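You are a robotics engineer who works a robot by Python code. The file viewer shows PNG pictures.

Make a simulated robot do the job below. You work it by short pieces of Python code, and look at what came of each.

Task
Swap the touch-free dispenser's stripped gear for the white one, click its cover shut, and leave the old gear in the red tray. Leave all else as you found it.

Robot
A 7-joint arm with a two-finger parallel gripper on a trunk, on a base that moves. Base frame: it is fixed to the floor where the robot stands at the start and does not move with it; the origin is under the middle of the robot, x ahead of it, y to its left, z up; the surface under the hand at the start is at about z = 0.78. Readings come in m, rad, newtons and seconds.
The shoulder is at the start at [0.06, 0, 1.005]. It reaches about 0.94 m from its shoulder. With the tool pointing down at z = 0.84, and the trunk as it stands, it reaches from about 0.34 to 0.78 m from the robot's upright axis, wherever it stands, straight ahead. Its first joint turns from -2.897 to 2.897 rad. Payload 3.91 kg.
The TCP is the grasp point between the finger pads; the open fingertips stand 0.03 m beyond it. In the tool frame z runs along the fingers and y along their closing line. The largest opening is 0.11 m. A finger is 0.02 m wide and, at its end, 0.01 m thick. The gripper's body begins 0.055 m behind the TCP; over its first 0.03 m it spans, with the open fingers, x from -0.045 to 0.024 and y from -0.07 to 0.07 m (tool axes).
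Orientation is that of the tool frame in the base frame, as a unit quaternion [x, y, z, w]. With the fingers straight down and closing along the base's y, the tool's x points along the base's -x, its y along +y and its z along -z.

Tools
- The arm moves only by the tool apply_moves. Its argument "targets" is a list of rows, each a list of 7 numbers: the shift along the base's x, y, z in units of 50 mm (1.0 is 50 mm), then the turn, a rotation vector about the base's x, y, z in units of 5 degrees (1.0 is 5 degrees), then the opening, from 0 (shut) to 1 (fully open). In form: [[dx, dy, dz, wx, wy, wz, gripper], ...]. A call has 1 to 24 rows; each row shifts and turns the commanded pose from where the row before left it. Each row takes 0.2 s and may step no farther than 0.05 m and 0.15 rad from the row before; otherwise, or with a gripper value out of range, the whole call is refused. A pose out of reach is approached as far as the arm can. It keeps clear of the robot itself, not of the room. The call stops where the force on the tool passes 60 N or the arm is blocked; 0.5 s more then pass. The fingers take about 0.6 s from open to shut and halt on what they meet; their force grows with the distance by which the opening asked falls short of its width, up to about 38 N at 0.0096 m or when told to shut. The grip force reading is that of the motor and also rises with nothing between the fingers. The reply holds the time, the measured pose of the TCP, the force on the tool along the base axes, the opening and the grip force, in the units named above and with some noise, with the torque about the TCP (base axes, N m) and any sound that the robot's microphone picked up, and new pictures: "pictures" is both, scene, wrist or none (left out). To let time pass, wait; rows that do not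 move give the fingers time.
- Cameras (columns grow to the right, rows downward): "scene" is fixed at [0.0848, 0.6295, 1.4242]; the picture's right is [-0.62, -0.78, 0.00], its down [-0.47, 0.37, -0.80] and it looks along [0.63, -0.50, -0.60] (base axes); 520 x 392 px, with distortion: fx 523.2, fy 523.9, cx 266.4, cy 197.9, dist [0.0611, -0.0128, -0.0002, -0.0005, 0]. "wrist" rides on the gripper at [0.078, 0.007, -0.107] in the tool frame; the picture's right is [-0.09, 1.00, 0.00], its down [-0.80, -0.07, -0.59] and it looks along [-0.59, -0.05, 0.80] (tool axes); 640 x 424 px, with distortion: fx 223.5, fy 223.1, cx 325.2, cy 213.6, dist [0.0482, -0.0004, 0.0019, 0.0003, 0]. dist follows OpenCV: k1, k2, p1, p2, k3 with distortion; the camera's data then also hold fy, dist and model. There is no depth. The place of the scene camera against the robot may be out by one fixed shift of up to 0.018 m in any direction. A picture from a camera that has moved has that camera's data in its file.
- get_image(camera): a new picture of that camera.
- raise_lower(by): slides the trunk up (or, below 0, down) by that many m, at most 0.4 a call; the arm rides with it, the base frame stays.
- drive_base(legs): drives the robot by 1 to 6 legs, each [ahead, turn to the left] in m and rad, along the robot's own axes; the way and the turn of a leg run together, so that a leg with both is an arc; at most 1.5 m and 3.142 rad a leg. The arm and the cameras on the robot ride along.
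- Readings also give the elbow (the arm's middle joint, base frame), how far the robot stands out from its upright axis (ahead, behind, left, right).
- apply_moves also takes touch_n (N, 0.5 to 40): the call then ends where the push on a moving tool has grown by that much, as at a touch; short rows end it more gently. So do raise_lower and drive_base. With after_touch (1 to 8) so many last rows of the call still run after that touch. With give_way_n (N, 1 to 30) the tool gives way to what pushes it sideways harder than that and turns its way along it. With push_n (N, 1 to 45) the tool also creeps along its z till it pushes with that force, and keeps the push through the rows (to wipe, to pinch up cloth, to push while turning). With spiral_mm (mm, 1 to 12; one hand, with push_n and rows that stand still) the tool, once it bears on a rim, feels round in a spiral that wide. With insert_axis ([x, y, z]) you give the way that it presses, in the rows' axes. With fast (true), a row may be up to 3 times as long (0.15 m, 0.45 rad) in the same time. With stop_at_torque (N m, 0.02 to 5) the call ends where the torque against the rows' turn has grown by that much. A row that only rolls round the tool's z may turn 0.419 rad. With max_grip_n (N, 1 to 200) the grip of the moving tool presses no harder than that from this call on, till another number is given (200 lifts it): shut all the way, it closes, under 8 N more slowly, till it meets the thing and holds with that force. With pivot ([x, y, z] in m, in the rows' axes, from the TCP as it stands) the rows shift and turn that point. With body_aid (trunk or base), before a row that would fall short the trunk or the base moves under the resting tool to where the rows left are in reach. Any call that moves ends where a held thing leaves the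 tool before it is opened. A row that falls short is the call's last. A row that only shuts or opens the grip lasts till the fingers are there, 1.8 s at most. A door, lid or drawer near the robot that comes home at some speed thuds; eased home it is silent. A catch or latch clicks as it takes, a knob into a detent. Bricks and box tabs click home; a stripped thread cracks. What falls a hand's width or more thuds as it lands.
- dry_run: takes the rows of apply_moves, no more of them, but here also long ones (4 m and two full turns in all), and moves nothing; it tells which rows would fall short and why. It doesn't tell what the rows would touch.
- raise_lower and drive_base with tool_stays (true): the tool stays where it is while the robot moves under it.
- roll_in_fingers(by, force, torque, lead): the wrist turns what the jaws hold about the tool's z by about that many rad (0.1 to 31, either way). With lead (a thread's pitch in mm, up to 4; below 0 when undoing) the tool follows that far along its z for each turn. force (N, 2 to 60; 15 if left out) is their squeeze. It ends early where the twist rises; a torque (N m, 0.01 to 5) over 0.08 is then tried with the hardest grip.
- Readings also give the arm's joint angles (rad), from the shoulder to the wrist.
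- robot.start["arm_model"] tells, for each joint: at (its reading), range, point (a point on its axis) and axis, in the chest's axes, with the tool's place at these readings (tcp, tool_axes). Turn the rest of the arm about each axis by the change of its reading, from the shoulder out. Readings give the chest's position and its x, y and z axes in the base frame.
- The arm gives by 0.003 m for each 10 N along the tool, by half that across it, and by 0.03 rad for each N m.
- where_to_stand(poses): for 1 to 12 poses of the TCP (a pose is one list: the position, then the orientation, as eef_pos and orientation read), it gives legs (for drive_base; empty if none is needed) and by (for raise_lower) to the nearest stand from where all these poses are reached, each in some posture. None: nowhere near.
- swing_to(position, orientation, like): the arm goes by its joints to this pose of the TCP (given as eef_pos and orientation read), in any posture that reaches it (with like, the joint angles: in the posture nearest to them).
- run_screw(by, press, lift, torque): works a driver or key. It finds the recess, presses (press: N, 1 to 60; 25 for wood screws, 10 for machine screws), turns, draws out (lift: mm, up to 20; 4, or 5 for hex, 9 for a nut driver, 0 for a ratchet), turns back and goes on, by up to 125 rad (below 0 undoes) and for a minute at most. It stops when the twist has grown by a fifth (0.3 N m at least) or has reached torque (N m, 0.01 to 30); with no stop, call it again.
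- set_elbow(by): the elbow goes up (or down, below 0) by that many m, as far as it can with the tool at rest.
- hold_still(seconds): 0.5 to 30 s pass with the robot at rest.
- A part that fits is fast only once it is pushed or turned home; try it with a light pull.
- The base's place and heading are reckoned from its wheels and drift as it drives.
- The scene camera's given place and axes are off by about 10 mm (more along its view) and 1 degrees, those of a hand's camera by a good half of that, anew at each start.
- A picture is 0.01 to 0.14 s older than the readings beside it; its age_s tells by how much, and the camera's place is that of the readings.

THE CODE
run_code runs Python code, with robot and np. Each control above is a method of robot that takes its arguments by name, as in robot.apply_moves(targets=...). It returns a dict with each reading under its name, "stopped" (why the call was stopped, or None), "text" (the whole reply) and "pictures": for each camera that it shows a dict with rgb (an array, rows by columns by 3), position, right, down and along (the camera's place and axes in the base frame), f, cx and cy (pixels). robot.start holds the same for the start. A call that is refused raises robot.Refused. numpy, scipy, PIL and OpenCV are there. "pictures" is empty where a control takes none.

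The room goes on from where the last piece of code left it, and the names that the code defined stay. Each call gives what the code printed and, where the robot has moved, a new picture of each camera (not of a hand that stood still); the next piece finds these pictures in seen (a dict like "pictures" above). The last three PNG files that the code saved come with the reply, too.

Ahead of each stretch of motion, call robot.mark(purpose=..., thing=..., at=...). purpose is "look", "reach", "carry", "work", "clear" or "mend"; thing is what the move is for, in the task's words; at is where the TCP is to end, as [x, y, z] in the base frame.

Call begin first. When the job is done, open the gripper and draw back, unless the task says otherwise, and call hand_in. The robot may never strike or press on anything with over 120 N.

Request:
begin()

```text
The code runs in /workdir/runs/start0.
t: 0.0
eef_pos: [0.4749, -0.0117, 1.054]
orientation: [0.0, 1.0, 0.0, 0.0]
contact_force: [0.4, 0.0, 0.5]
torque: [-0.01, -0.05, 0.0]
grip_width: 0.1099
grasp_force: 0.1
joint angles: [-0.049, 0.124, -0.082, 1.902, 0.01, 1.117, -0.038]
elbow: [0.1438, 0.0002, 1.3764]
trunk travel left (down, up): [-0.45, 0.16]
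robot x, y, heading: [-0.0028, 0.0008, 0.001]
stands out: [0.52, 0.25, 0.258, 0.258]
chest position: [-0.0007, 0.0001, 1.0054]
chest axes: [[1.0, 0.0, 0.0], [0.0, 1.0, -0.0001], [0.0, 0.0001, 1.0]]
at 0 s; pictures: scene, wrist
```

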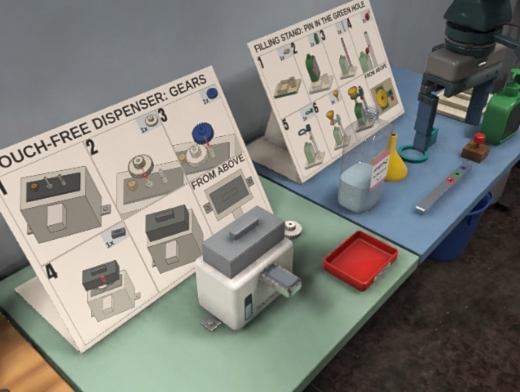

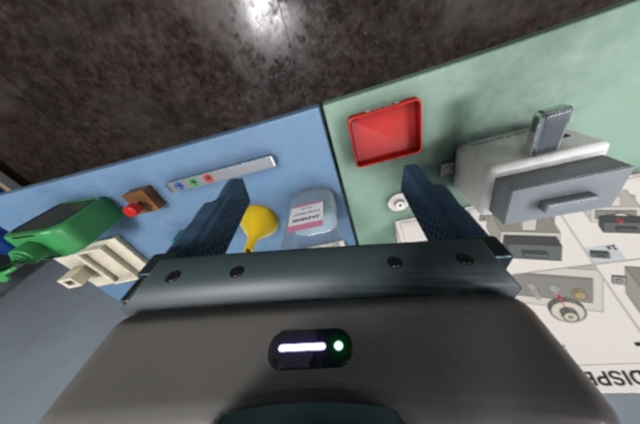

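```python
from PIL import Image
import cv2, json
print(robot.start.keys())
P=robot.start['pictures']
for k,v in P.items():
    print(k,{a:b for a,b in v.items() if a!='rgb'})
print(robot.start['arm_model'])
def up(img,box,s,name):
    x0,y0,x1,y1=box
    c=img[y0:y1,x0:x1]
    c=cv2.resize(c,None,fx=s,fy=s,interpolation=cv2.INTER_CUBIC)
    Image.fromarray(c).save(name)
sc=P['scene']['rgb']
up(sc,(0,50,280,360),4,'a.png')
up(sc,(180,180,420,350),5,'b.png')
up(P['wrist']['rgb'],(330,70,640,424),3.5,'c.png')
```

```text
dict_keys(['stopped', 'text', 't', 'eef_pos', 'orientation', 'contact_force', 'torque', 'grip_width', 'grasp_force', 'joint angles', 'elbow', 'trunk travel left (down, up)', 'robot x, y, heading', 'stands out', 'chest position', 'chest axes', 'pictures', 'arm_model'])
scene {'position': array([0.0848, 0.6295, 1.4242]), 'right': array([-0.6223, -0.7828,  0.    ]), 'down': array([-0.4694,  0.3732, -0.8002]), 'along': array([ 0.6264, -0.498 , -0.5997]), 'f': 523.2, 'cx': 266.4, 'cy': 197.9, 'fy': 523.9, 'dist': array([ 0.0611, -0.0128, -0.0002, -0.0005,  0.    ]), 'model': 'radial', 'age_s': 0.129}
wrist {'position': array([ 0.3966, -0.0039,  1.1595]), 'right': array([ 0.0894,  0.996 , -0.0011]), 'down': array([ 0.8007, -0.0712,  0.5948]), 'along': array([ 0.5923, -0.0542, -0.8039]), 'f': 223.5, 'cx': 325.2, 'cy': 213.6, 'fy': 223.1, 'dist': array([ 0.0482, -0.0004,  0.0019,  0.0003,  0.    ]), 'model': 'radial', 'age_s': 0.125}
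{'at': [-0.04887, 0.12305, -0.08238, 1.90258, 0.01134, 1.11649, -0.03805], 'range': [[-2.86234, 2.86234], [-1.46608, 2.05949], [-2.56563, 2.56563], [0.03491, 2.56563], [-2.86234, 2.86234], [-2.00713, 2.00713], [-3.00197, 3.00197]], 'point': [[0.06, -0.0001, -0.1599], [0.06, -0.0001, 0.0001], [0.0739, 0.0006, 0.1132], [0.1441, 0.0009, 0.3726], [0.2612, -0.0031, 0.3574], [0.4749, -0.0112, 0.2529], [0.4749, -0.0112, 0.1829]], 'axis': [[0.0, 0.0001, -1.0], [-0.0488, 0.9988, 0.0001], [0.1226, 0.0059, 0.9924], [0.033, 0.9994, -0.01], [0.8979, -0.0341, -0.4389], [0.038, 0.9993, 0.0001], [0.0, 0.0001, -1.0]], 'slides': [False, False, False, False, False, False, False], 'tcp': [0.4749, -0.0112, 0.0479], 'tool_axes': [[-1.0, -0.0001, 0.0], [-0.0001, 1.0, 0.0001], [0.0, 0.0001, -1.0]]}
at 0 s; pictures: a.png, b.png, c.png
```

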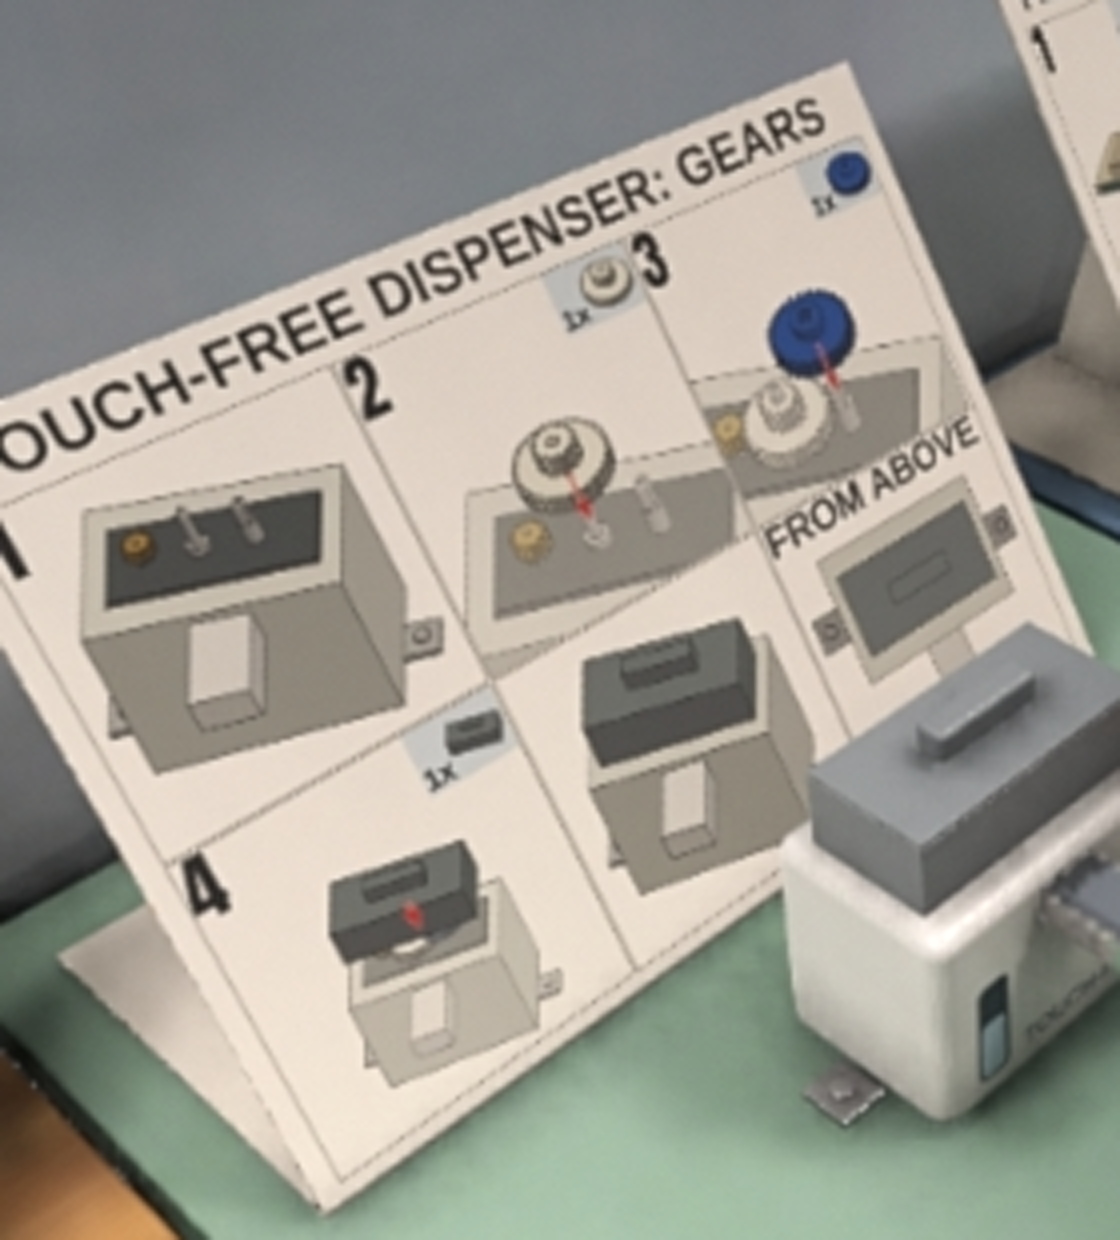

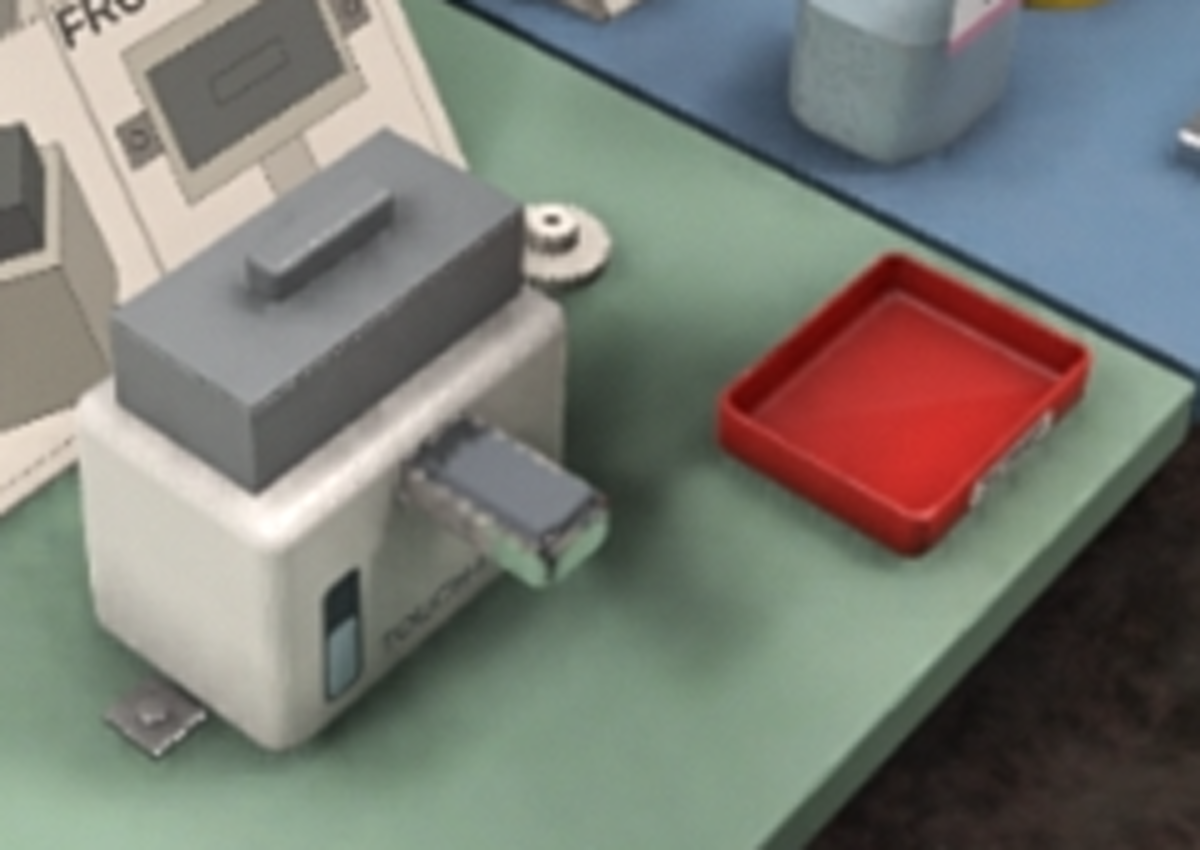

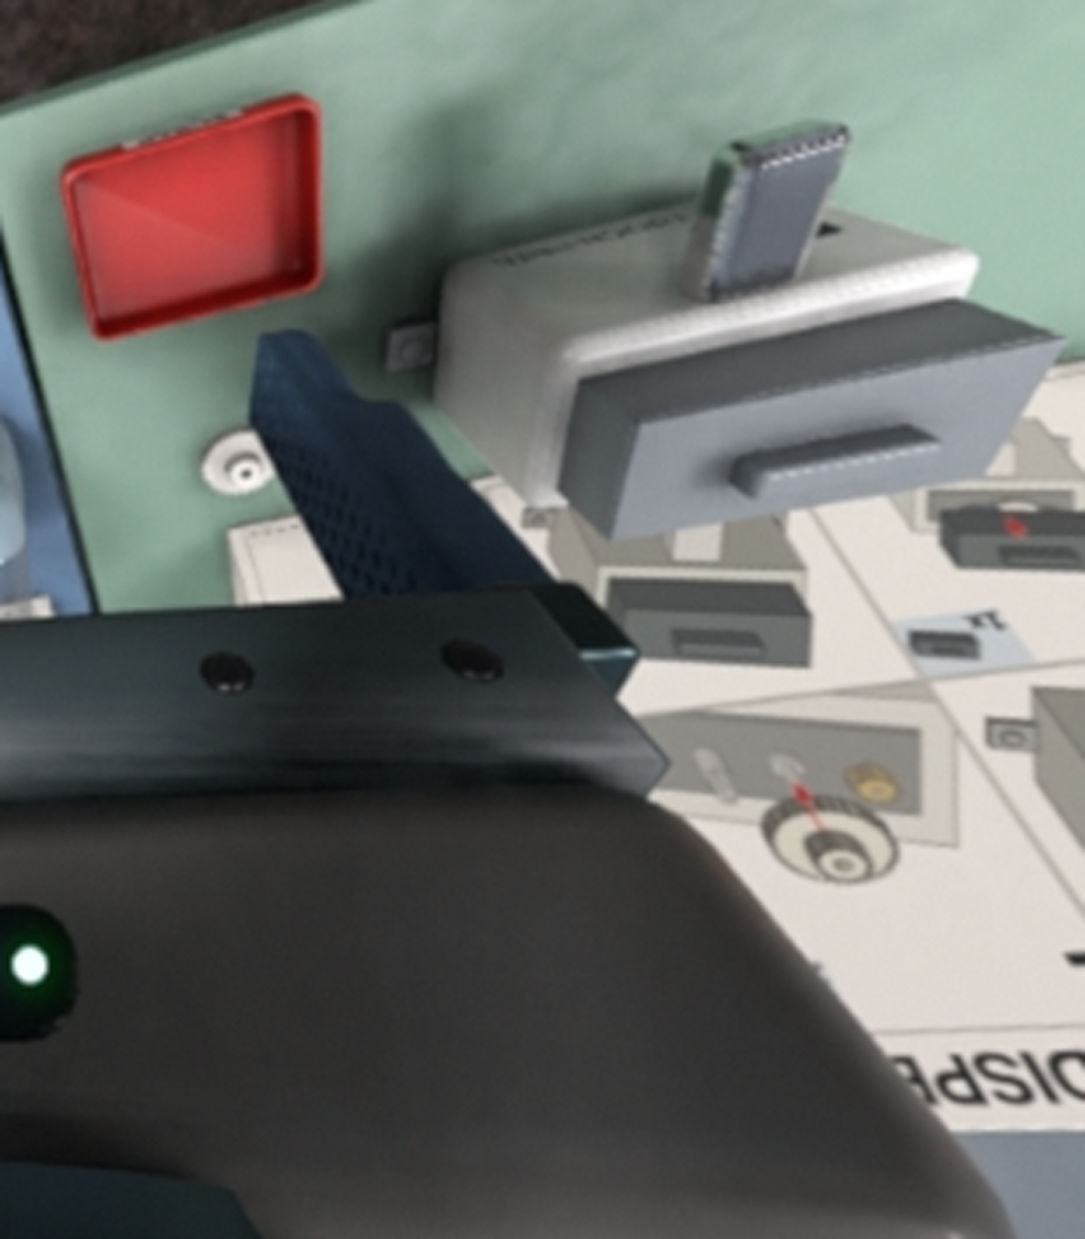

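```python
from scipy.spatial.transform import Rotation as R
from scipy.optimize import least_squares
def getpic(cam):
    r=robot.get_image(camera=cam)
    if 'pictures' in r: return r['pictures'][cam]
    return r
def avg(cam,n=8):
    ps=[getpic(cam) for _ in range(n)]
    p=dict(ps[-1]); p['rgb']=np.clip(np.mean([q['rgb'].astype(float) for q in ps],0)+.5,0,255).astype(np.uint8)
    for k in ('position','right','down','along'):
        p[k]=np.mean([q[k] for q in ps],0)
    return p
def K(p): return np.array([[p['f'],0,p['cx']],[0,p['fy'],p['cy']],[0,0,1.]])
def Rc(p):
    M=np.array([p['right'],p['down'],p['along']]).T
    u,s,vt=np.linalg.svd(M); return u@vt
def ray(p,uv):
    n=cv2.undistortPointsIter(np.array([[uv]],float),K(p),np.array(p['dist']),None,None,(3,100,1e-10))[0,0]
    d=Rc(p)@np.array([n[0],n[1],1]); return d/np.linalg.norm(d)
def proj(p,X):
    X=np.atleast_2d(np.array(X,float)); c=(X-p['position'])@Rc(p)
    uv,_=cv2.projectPoints(c,np.zeros(3),np.zeros(3),K(p),np.array(p['dist']))
    return uv[:,0,:]
def onz(p,uv,z):
    d=ray(p,uv); return p['position']+d*(z-p['position'][2])/d[2]
def tri(obs):
    A=np.zeros((3,3));b=np.zeros(3)
    for p,uv in obs:
        d=ray(p,uv);M=np.eye(3)-np.outer(d,d);A+=M;b+=M@p['position']
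    X=np.linalg.solve(A,b)
    return X,[np.round(proj(p,X)[0]-uv,1) for p,uv in obs]
def grid(p,box,s,name,pts=None,step=10):
    img=p['rgb'] if isinstance(p,dict) else p
    x0,y0,x1,y1=box
    c=cv2.resize(img[y0:y1,x0:x1],None,fx=s,fy=s,interpolation=cv2.INTER_CUBIC).copy()
    for x in range((x0//step+1)*step,x1,step):
        X=int((x-x0+.5)*s); cv2.line(c,(X,0),(X,8),(255,255,0),1); cv2.putText(c,str(x),(X-12,20),0,0.38,(255,255,0),1)
    for y in range((y0//step+1)*step,y1,step):
        Y=int((y-y0+.5)*s); cv2.line(c,(0,Y),(8,Y),(255,255,0),1); cv2.putText(c,str(y),(10,Y+4),0,0.38,(255,255,0),1)
    if pts is not None:
        for u,v in pts:
            cv2.circle(c,(int(round((u-x0+.5)*s)),int(round((v-y0+.5)*s))),2,(255,0,0),-1)
    Image.fromarray(c).save(name)
np.set_printoptions(precision=4,suppress=True,linewidth=160)
r=robot.get_image(camera='scene'); print(r.keys())
S0=avg('scene');W0=avg('wrist')
def b2s(x,y): return (180+x/5-.5,180+y/5-.5)
def c2w(x,y): return (330+x/3.5-.5,70+y/3.5-.5)
pairs={'cov top front-left':((250,405),(1064,338)),'cov top front-right':((524,207),(640,422)),'cov top back-right':((385,128),(611,541)),
'cov bot front-left':((255,490),(958,298)),'cov bot front-right':((524,283),(580,379)),'gear hole':((553,220),(245,472)),
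'tray fl':((918,520),(310,100)),'tray bl':((722,402),(318,285)),'tray br':((895,255),(98,337)),'tray fr':((1088,352),(64,168))}
for k,(a,b) in pairs.items():
    print(k,*tri([(S0,b2s(*a)),(W0,c2w(*b))]))
grid(S0,(190,195,310,340),8,'a.png')
grid(W0,(470,140,640,240),7,'b.png')
```

```text
dict_keys(['stopped', 'text', 'taken', 'pictures'])
cov top front-left [0.5445 0.3323 0.9062] [array([-0.6, -0.9]), array([-0.4, -1.3])]
cov top front-right [0.5628 0.2154 0.9082] [array([-0.8, -1.2]), array([-0.4, -1.7])]
cov top back-right [0.6193 0.2258 0.9092] [array([-0.4, -0.7]), array([-0.2, -0.9])]
cov bot front-left [0.544  0.3327 0.8727] [array([-0.7, -0.9]), array([-0.3, -1.2])]
cov bot front-right [0.5628 0.2144 0.8758] [array([-0.7, -0.9]), array([-0.3, -1.2])]
gear hole [0.6561 0.119  0.7918] [array([-0.4, -0.6]), array([-0.1, -0.7])]
tray fl [0.4671 0.1243 0.7896] [array([-1.8, -1.3]), array([-0.6, -2.5])]
tray bl [0.5456 0.1393 0.7944] [array([-1.7, -1.7]), array([-0.6, -2.4])]
tray br [0.562  0.0359 0.7954] [array([-1.6, -1.5]), array([-0.7, -2.2])]
tray fr [0.4827 0.0212 0.7943] [array([-1.6, -1. ]), array([-0.8, -2.1])]
at 0 s; pictures: a.png, b.png
```

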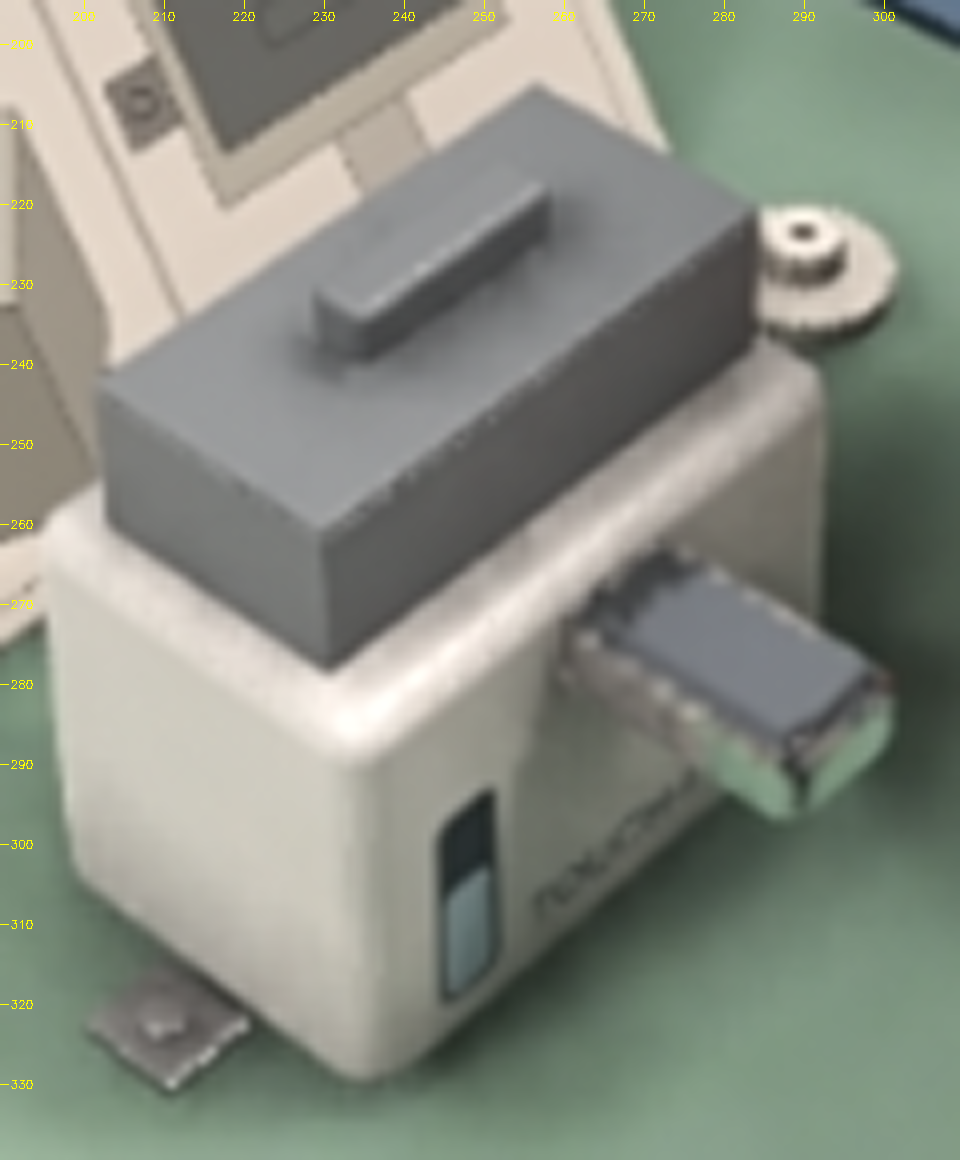

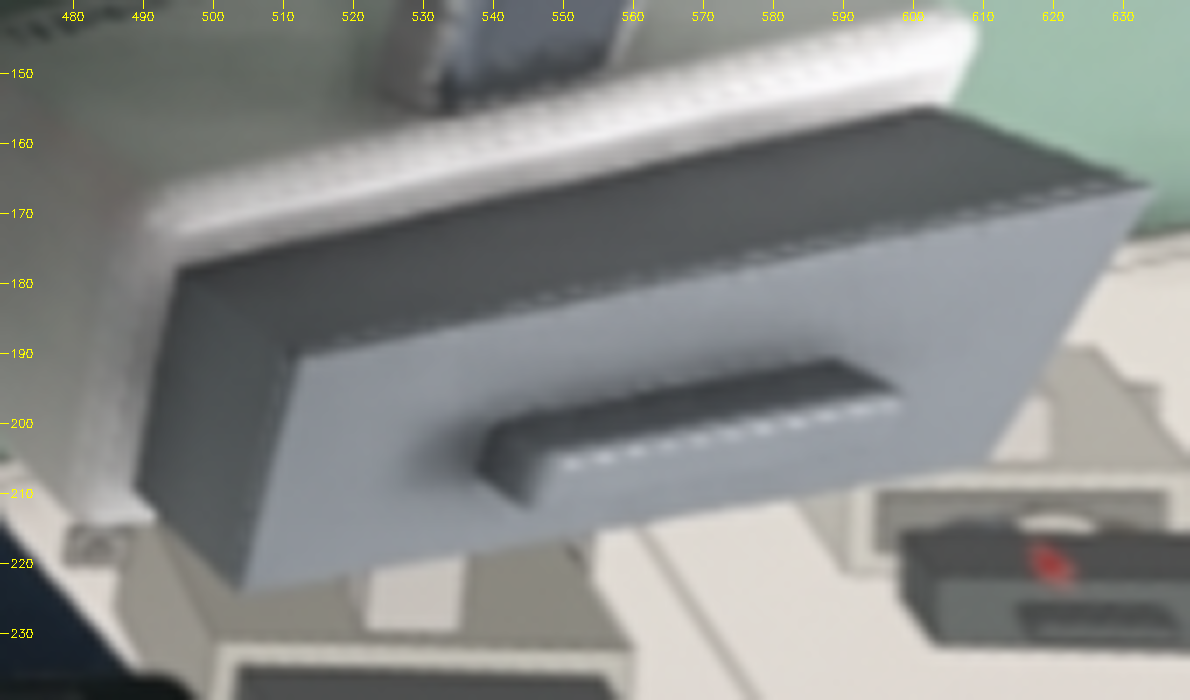

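```python
for k,(a,b) in {'handle top FL':((234.3,233.2),(598,196.5)),'handle top FR':((258,217.8),(548,205)),'handle bot FL':((235,239.8),(588.5,190.7)),'handle bot FR':((258,223.8),(540.5,199.5)),
  'cov FL':((229.8,260.6),(634.3,166.2)),'cov FR':((284.3,220.6),(512,190.4)),'cov BR':((256.5,205),(504,224.2)),'cov BL':((202,242.3),(610.5,205)),
  'table corner':((419,256),(323,104))}.items():
    print(k,*tri([(S0,a),(W0,b)]))
for z in (0.77,0.78):
    print('card BL',onz(S0,(82,353),z),'card BR (wrist)',onz(W0,(395.5,221),z),'stand back',onz(S0,(15,289),z))
    print('table front',onz(S0,(419,256),z),onz(S0,(292,391),z),'table left',onz(S0,(0,308),z),onz(S0,(72,391),z))
    print('tab L',onz(S0,(210.5,322),z+.005),'tab R',onz(W0,(447,170),z+.005))
print('card line step corner',tri([(S0,(83.5,142)),(W0,(640,259))]))
grid(S0,(0,40,520,392),2.4,'a.png',step=20)
grid(W0,(320,0,640,424),3,'b.png',step=20)
```

```text
handle top FL [0.5735 0.3021 0.9211] [array([-0.4, -0.6]), array([-0.3, -0.9])]
handle top FR [0.5803 0.253  0.9218] [array([-0.6, -0.9]), array([-0.3, -1.3])]
handle bot FL [0.5726 0.3022 0.9091] [array([-0.5, -0.7]), array([-0.3, -1. ])]
handle bot FR [0.5801 0.2533 0.9099] [array([-0.5, -0.8]), array([-0.3, -1.1])]
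cov FL [0.5441 0.3323 0.9066] [array([-0.8, -1.1]), array([-0.4, -1.6])]
cov FR [0.5632 0.2151 0.9083] [array([-0.8, -1.1]), array([-0.4, -1.7])]
cov BR [0.6194 0.2257 0.9093] [array([-0.4, -0.7]), array([-0.2, -0.9])]
cov BL [0.5995 0.3424 0.907 ] [array([-0.2, -0.4]), array([-0.1, -0.5])]
table corner [ 0.4627 -0.0161  0.7736] [array([-2.8, -1.3]), array([-1.5, -3.4])]
card BL [0.6385 0.5382 0.77  ] card BR (wrist) [0.7175 0.1228 0.77  ] stand back [0.831 0.573 0.77 ]
table front [ 0.4595 -0.0208  0.77  ] [0.396  0.3366 0.77  ] table left [0.8038 0.6046 0.77  ] [0.5872 0.5735 0.77  ]
tab L [0.5639 0.3605 0.775 ] tab R [0.5997 0.2028 0.775 ]
card BL [0.6301 0.5396 0.78  ] card BR (wrist) [0.7093 0.1195 0.78  ] stand back [0.8196 0.5739 0.78  ]
table front [ 0.4538 -0.0109  0.78  ] [0.3912 0.3411 0.78  ] table left [0.7928 0.605  0.78  ] [0.5795 0.5743 0.78  ]
tab L [0.5565 0.3647 0.785 ] tab R [0.5944 0.1974 0.785 ]
card line step corner (array([0.7228, 0.4211, 0.9793]), [array([23.1, 41.4]), array([41. , 52.6])])
at 0 s; pictures: a.png, b.png
```

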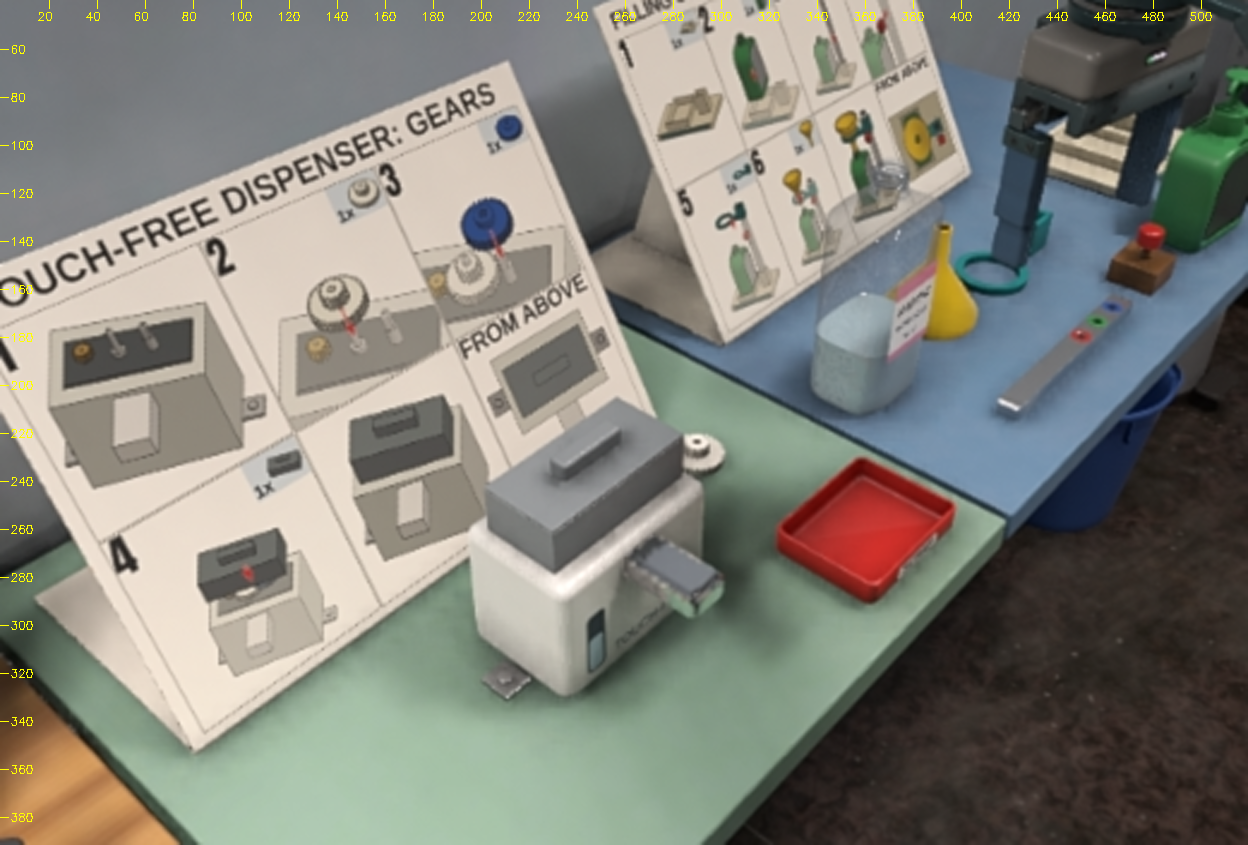

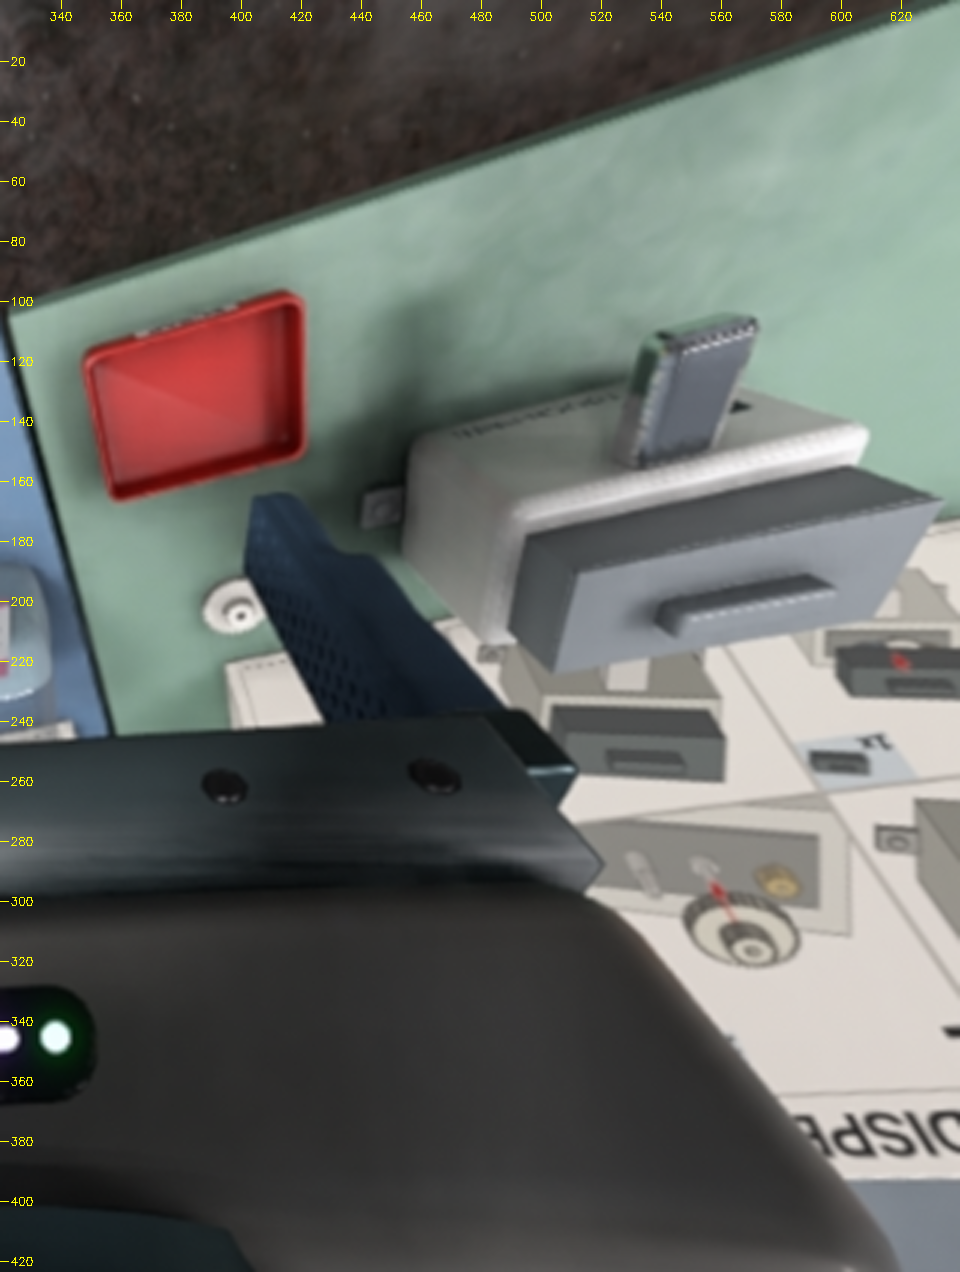

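```python
from scipy.spatial.transform import Slerp
R0=R.from_quat([0,1,0,0])
def ori(yaw): return R.from_euler('z',yaw,degrees=True)*R0
last=robot.start
G=1.0
def pose(r=None):
    r=r or last
    return np.array(r['eef_pos'],float),R.from_quat(r['orientation'])
def yaw_of(q): return (q*R0.inv()).as_euler('zyx',degrees=True)
def plan(wps,rot=None,g=None,vmax=0.035,wmax=0.12,round_=0.03,rspan=(0,1),gspan=(0,1),p0=None,q0=None,nmin=2):
    pm,qm=pose()
    p0=pm if p0 is None else np.array(p0,float); q0=qm if q0 is None else q0
    pts=[p0]+[np.array(w,float) for w in wps]
    path=[pts[0]]
    for i in range(1,len(pts)-1):
        a,b,c=pts[i-1],pts[i],pts[i+1]
        r1=min(round_,np.linalg.norm(b-a)*.49); r2=min(round_,np.linalg.norm(c-b)*.49)
        A=b+(a-b)/np.linalg.norm(a-b)*r1; C=b+(c-b)/np.linalg.norm(c-b)*r2
        for t in np.linspace(0,1,12): path.append((1-t)**2*A+2*t*(1-t)*b+t*t*C)
    path.append(pts[-1]); path=np.array(path)
    s=np.r_[0,np.cumsum(np.linalg.norm(np.diff(path,axis=0),axis=1))]; L=s[-1]
    rv=np.zeros(3) if rot is None else (rot*q0.inv()).as_rotvec()
    g1=G if g is None else g
    for n in range(nmin,200):
        k=np.arange(n); w=np.minimum(1,np.minimum(k+.7,n-1-k+.5)/2.5); u=np.r_[0,np.cumsum(w)]/w.sum()
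        pp=np.array([np.interp(u*L,s,path[:,j]) for j in range(3)]).T if L>1e-9 else np.tile(p0,(n+1,1))
        ur=np.clip((u-rspan[0])/(rspan[1]-rspan[0]),0,1)
        if np.linalg.norm(np.diff(pp,axis=0),axis=1).max()<=vmax and np.diff(ur).max()*np.linalg.norm(rv)<=wmax: break
    ug=np.clip((u-gspan[0])/(gspan[1]-gspan[0]),0,1)
    return [list(np.r_[(pp[i+1]-pp[i])/.05,rv*(ur[i+1]-ur[i])/np.radians(5),G+(g1-G)*ug[i+1]]) for i in range(n)]
def rep(r):
    p,q=pose(r)
    print('t',r['t'],'pos',p,'ypr',yaw_of(q).round(2),'F',r['contact_force'],'T',r['torque'],'w',r['grip_width'],'gf',r['grasp_force'],'stopped',r['stopped'])
    for l in r['text'].split('\n'):
        if not l.startswith(('t:','eef_pos','orientation','contact_force','torque:','grip_width','grasp_force','elbow','trunk travel','robot x','stands out','chest','joint angles')): print('   |',l)
def run(rows,**kw):
    global last,G
    rows=[[float(x) for x in r] for r in rows]
    for i in range(0,len(rows),24):
        last=robot.apply_moves(targets=rows[i:i+24],**kw); G=rows[i:i+24][-1][6]
        rep(last)
        if last['stopped']: break
    return last
def snap(n=8):
    p=avg('wrist',n); p['tcp'],p['q']=pose(); return p
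W0['tcp'],W0['q']=pose()
YAW=99.5
tgt=[0.582,0.279,1.0]
rows=plan([tgt],ori(YAW),g=0.4,wmax=0.135)
print(len(rows)); print(robot.dry_run(targets=rows)['text'])
robot.mark(purpose='reach',thing="dispenser's cover",at=tgt)
run(rows); print(last['text'])
W1=snap(); S1=avg('scene')
grid(W1,(160,40,500,270),3.5,'a.png',step=20)
```

```text
16
every row is in reach
t 4.0 pos [0.5817 0.2796 0.9987] ypr [99.66  0.07 -0.09] F [0.2, 0.3, 0.6] T [0.0, -0.01, 0.0] w 0.0439 gf 0.0 stopped None
   | joints allow a turn about the tool's z of: [4.712, -2.269]
t: 4.0
eef_pos: [0.5817, 0.2796, 0.9987]
orientation: [0.764, -0.645, 0.0, 0.001]
contact_force: [0.2, 0.3, 0.6]
torque: [0.0, -0.01, 0.0]
grip_width: 0.0439
grasp_force: 0.0
joint angles: [-0.295, 0.641, 0.323, 1.307, -0.201, 1.229, -1.114]
elbow: [0.3034, 0.0872, 1.2888]
joints allow a turn about the tool's z of: [4.712, -2.269]
trunk travel left (down, up): [-0.45, 0.16]
robot x, y, heading: [-0.0028, 0.0008, 0.001]
stands out: [0.642, 0.25, 0.335, 0.258]
chest position: [-0.0007, 0.0002, 1.0054]
chest axes: [[1.0, 0.0, 0.0], [0.0, 1.0, -0.0002], [0.0, 0.0002, 1.0]]
at 4 s; pictures: scene, wrist, a.png
```

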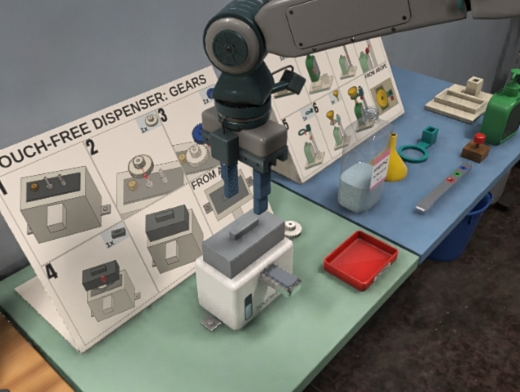

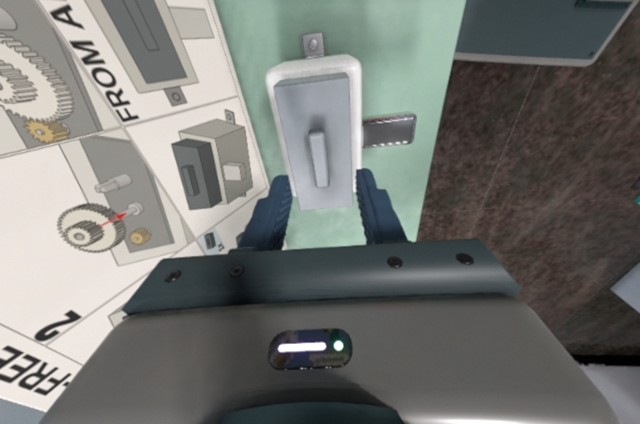

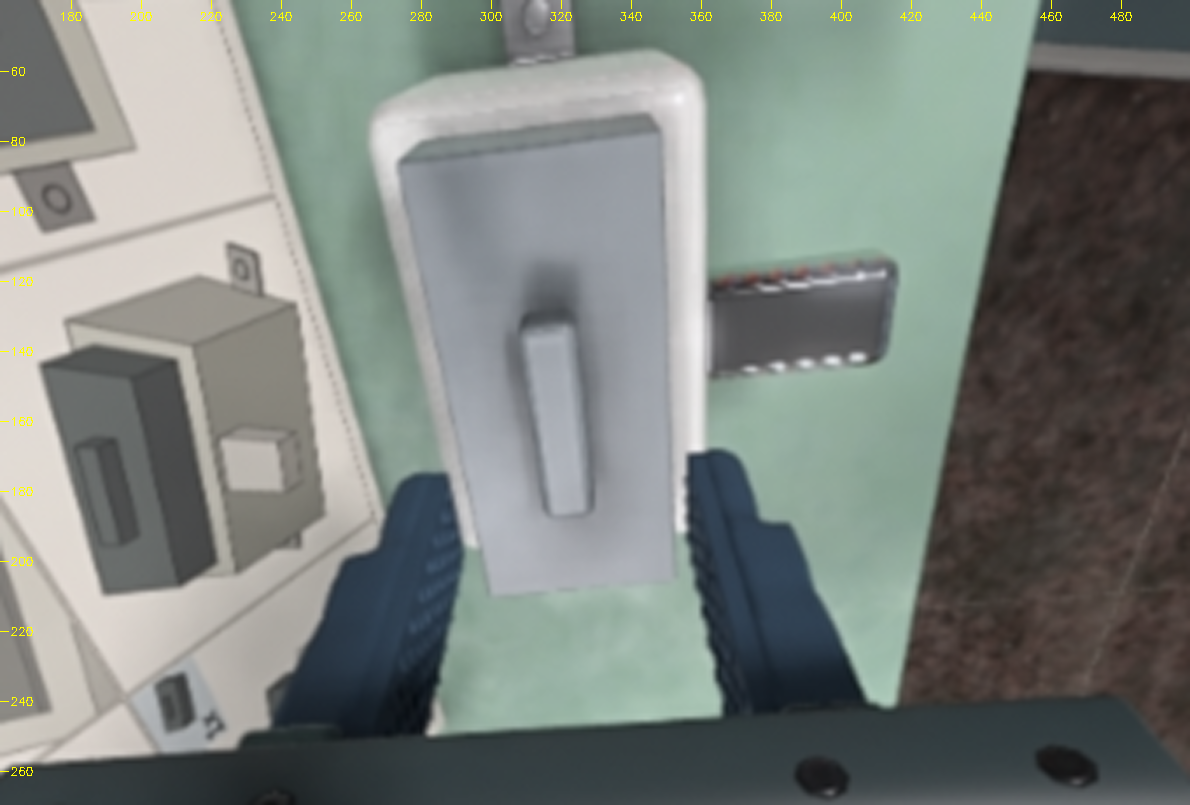

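```python
grid(W1,(260,25,380,220),6,'a.png',step=10)
grid(S1,(205,130,305,245),9,'b.png',step=10)
def ftips(p,w):
    out=[]
    for sy in (-1,1):
        for sx in (-1,1):
            for dy in (0,0.01):
                out.append(p['tcp']+p['q'].apply([sx*.01,sy*(w/2+dy),0.03]))
    return np.array(out)
print(proj(W1,ftips(W1,0.0439))); print(proj(W0,ftips(W0,0.1099))); print(proj(S1,ftips(W1,0.0439)))
a=cv2.resize(W0['rgb'][155:215,195:265],None,fx=8,fy=8,interpolation=cv2.INTER_CUBIC)
grid(W0,(190,150,450,230),4.6,'c.png',step=10,pts=proj(W0,ftips(W0,0.1099)))
```

```text
[[297.4663 199.9221]
 [284.0133 200.9487]
 [292.6895 175.4091]
 [278.1859 176.5716]
 [357.3696 195.3215]
 [371.297  194.245 ]
 [357.3112 170.0723]
 [372.3599 168.7928]]
[[250.9237 206.2626]
 [237.449  207.2586]
 [242.3954 182.1526]
 [227.8469 183.2568]
 [403.1664 194.9157]
 [417.8183 193.8146]
 [406.8562 168.8682]
 [422.7644 167.5054]]
[[226.4873 195.4214]
 [221.6954 192.7216]
 [236.1026 189.4163]
 [231.3201 186.7986]
 [248.3257 207.7291]
 [253.4925 210.6418]
 [257.8885 201.3423]
 [263.0406 204.163 ]]
at 4 s; pictures: a.png, b.png, c.png
```

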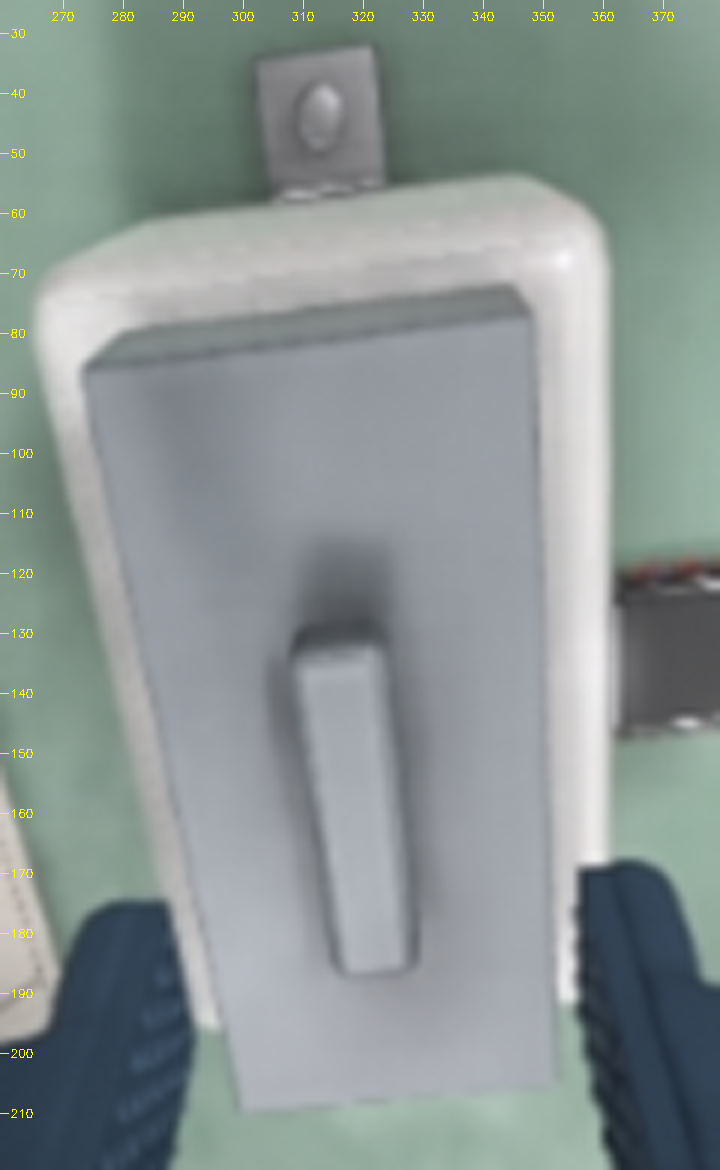

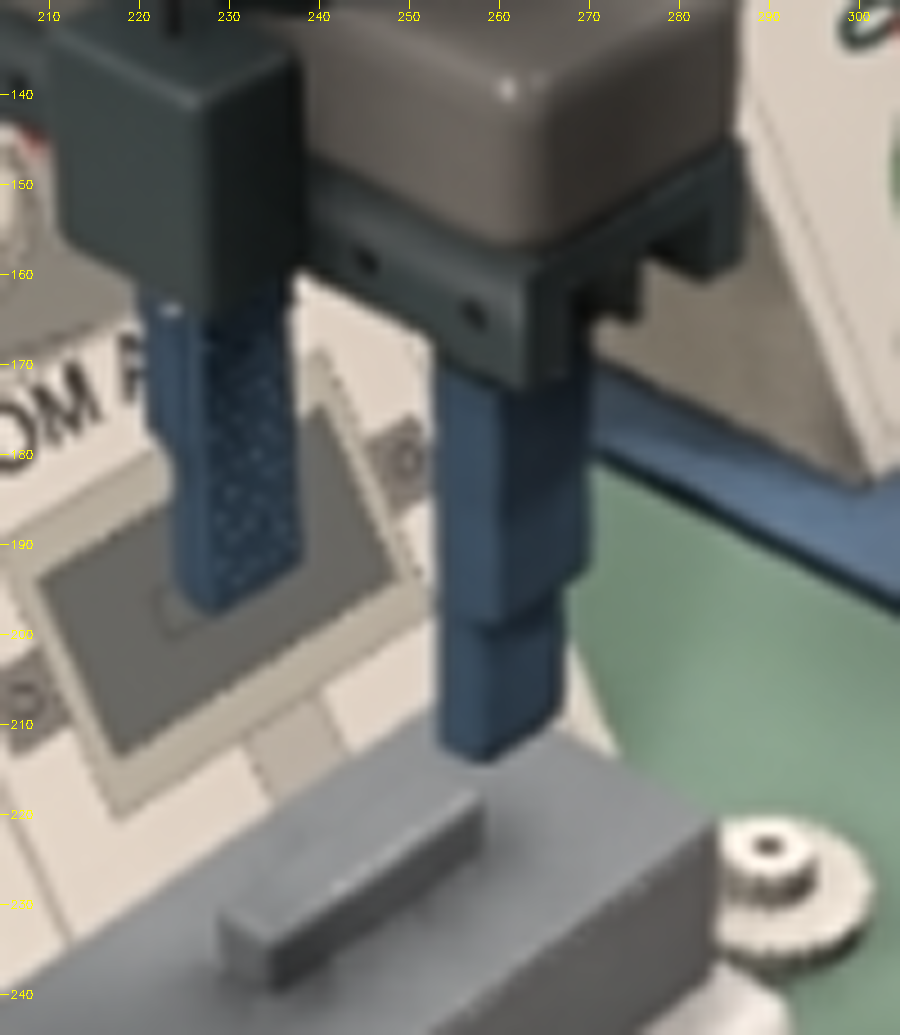

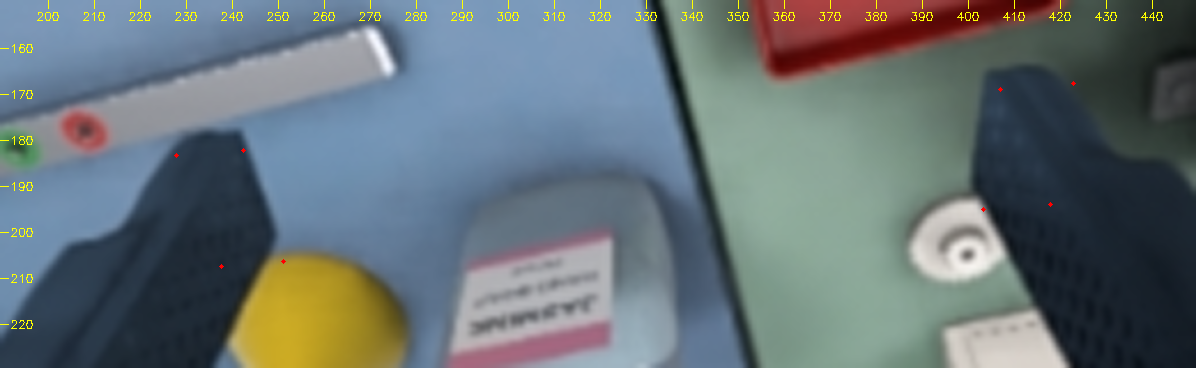

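```python
for p in (W0,W1):
    print(p['q'].inv().apply(p['position']-p['tcp']), p['q'].inv().apply(Rc(p).T))
for i in range(4):
    r=robot.get_image(camera='wrist'); p=r['pictures']['wrist']; print(p['position'],p['along'],p['right'],r['taken'])
print(r['text'])
print(last['pictures']['wrist']['position'],last['eef_pos'],last['orientation'])
print(robot.start['pictures']['wrist']['position'],W0['position'])
```

```text
[ 0.0783  0.0078 -0.1055] [[-0.0894  0.996   0.0012]
 [-0.8007 -0.0712 -0.5948]
 [-0.5923 -0.0541  0.8039]]
[ 0.0776  0.0058 -0.1083] [[-0.0884  0.9961 -0.0033]
 [-0.8006 -0.073  -0.5947]
 [-0.5926 -0.0499  0.804 ]]
[0.5891 0.2023 1.1071] [-0.0513  0.5913 -0.8048] [-0.9968 -0.0799  0.0047] 
[0.5891 0.2023 1.1071] [-0.0513  0.5913 -0.8048] [-0.9968 -0.0799  0.0047] 
[0.5891 0.2023 1.1071] [-0.0513  0.5913 -0.8048] [-0.9968 -0.0799  0.0047] 
[0.5891 0.2023 1.1071] [-0.0513  0.5913 -0.8048] [-0.9968 -0.0799  0.0047] 
taken
Traceback (most recent call last):
  File "code6", line 7, in <module>
    print(last['pictures']['wrist']['position'],last['eef_pos'],last['orientation'])
          ~~~~~~~~~~~~~~~~^^^^^^^^^
KeyError: 'wrist'
at 4 s; pictures: none, as the robot has not moved
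```

```python
for i in range(5):
    r=robot.hold_still(seconds=0.5); p=getpic('wrist')
    print(r['eef_pos'],r['orientation'],r['joint angles'],r['contact_force'],r['grip_width'],p['position'],p['along'],p['right'])
print(r['text'])
```

```text
[0.5817, 0.2797, 0.9986] [0.764, -0.645, 0.0, 0.001] [-0.295, 0.641, 0.323, 1.307, -0.201, 1.229, -1.114] [-0.5, -0.3, -0.7] 0.0439 [0.5891 0.2023 1.107 ] [-0.0512  0.5913 -0.8048] [-0.9969 -0.0797  0.0048]
[0.5817, 0.2796, 0.9986] [0.764, -0.645, 0.0, 0.001] [-0.295, 0.641, 0.323, 1.307, -0.201, 1.229, -1.114] [0.7, -0.3, -0.6] 0.0439 [0.5891 0.2023 1.107 ] [-0.0511  0.5913 -0.8048] [-0.9969 -0.0796  0.0048]
[0.5817, 0.2796, 0.9986] [0.764, -0.645, 0.0, 0.001] [-0.295, 0.641, 0.323, 1.307, -0.201, 1.229, -1.114] [0.3, 0.1, 0.3] 0.0439 [0.5891 0.2023 1.107 ] [-0.0511  0.5913 -0.8048] [-0.9969 -0.0796  0.0048]
[0.5817, 0.2796, 0.9986] [0.764, -0.645, 0.0, 0.001] [-0.295, 0.641, 0.323, 1.307, -0.201, 1.229, -1.114] [-0.2, -0.1, 0.0] 0.0439 [0.5891 0.2023 1.107 ] [-0.0511  0.5913 -0.8048] [-0.9969 -0.0796  0.0048]
[0.5817, 0.2796, 0.9986] [0.764, -0.645, 0.0, 0.001] [-0.295, 0.641, 0.323, 1.307, -0.201, 1.229, -1.114] [0.1, 0.1, -0.2] 0.0439 [0.5891 0.2023 1.107 ] [-0.0511  0.5913 -0.8048] [-0.9969 -0.0796  0.0047]
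t: 6.5
eef_pos: [0.5817, 0.2796, 0.9986]
orientation: [0.764, -0.645, 0.0, 0.001]
contact_force: [0.1, 0.1, -0.2]
mean force: [0.16, 0.36, 0.07]
torque: [0.02, 0.0, 0.01]
grip_width: 0.0439
grasp_force: 0.2
joint angles: [-0.295, 0.641, 0.323, 1.307, -0.201, 1.229, -1.114]
elbow: [0.3034, 0.0872, 1.2888]
trunk travel left (down, up): [-0.45, 0.16]
robot x, y, heading: [-0.0028, 0.0008, 0.001]
stands out: [0.642, 0.25, 0.335, 0.258]
chest position: [-0.0006, 0.0002, 1.0054]
chest axes: [[1.0, 0.0, -0.0001], [0.0, 1.0, -0.0002], [0.0001, 0.0002, 1.0]]
at 7 s; pictures: scene, wrist
```

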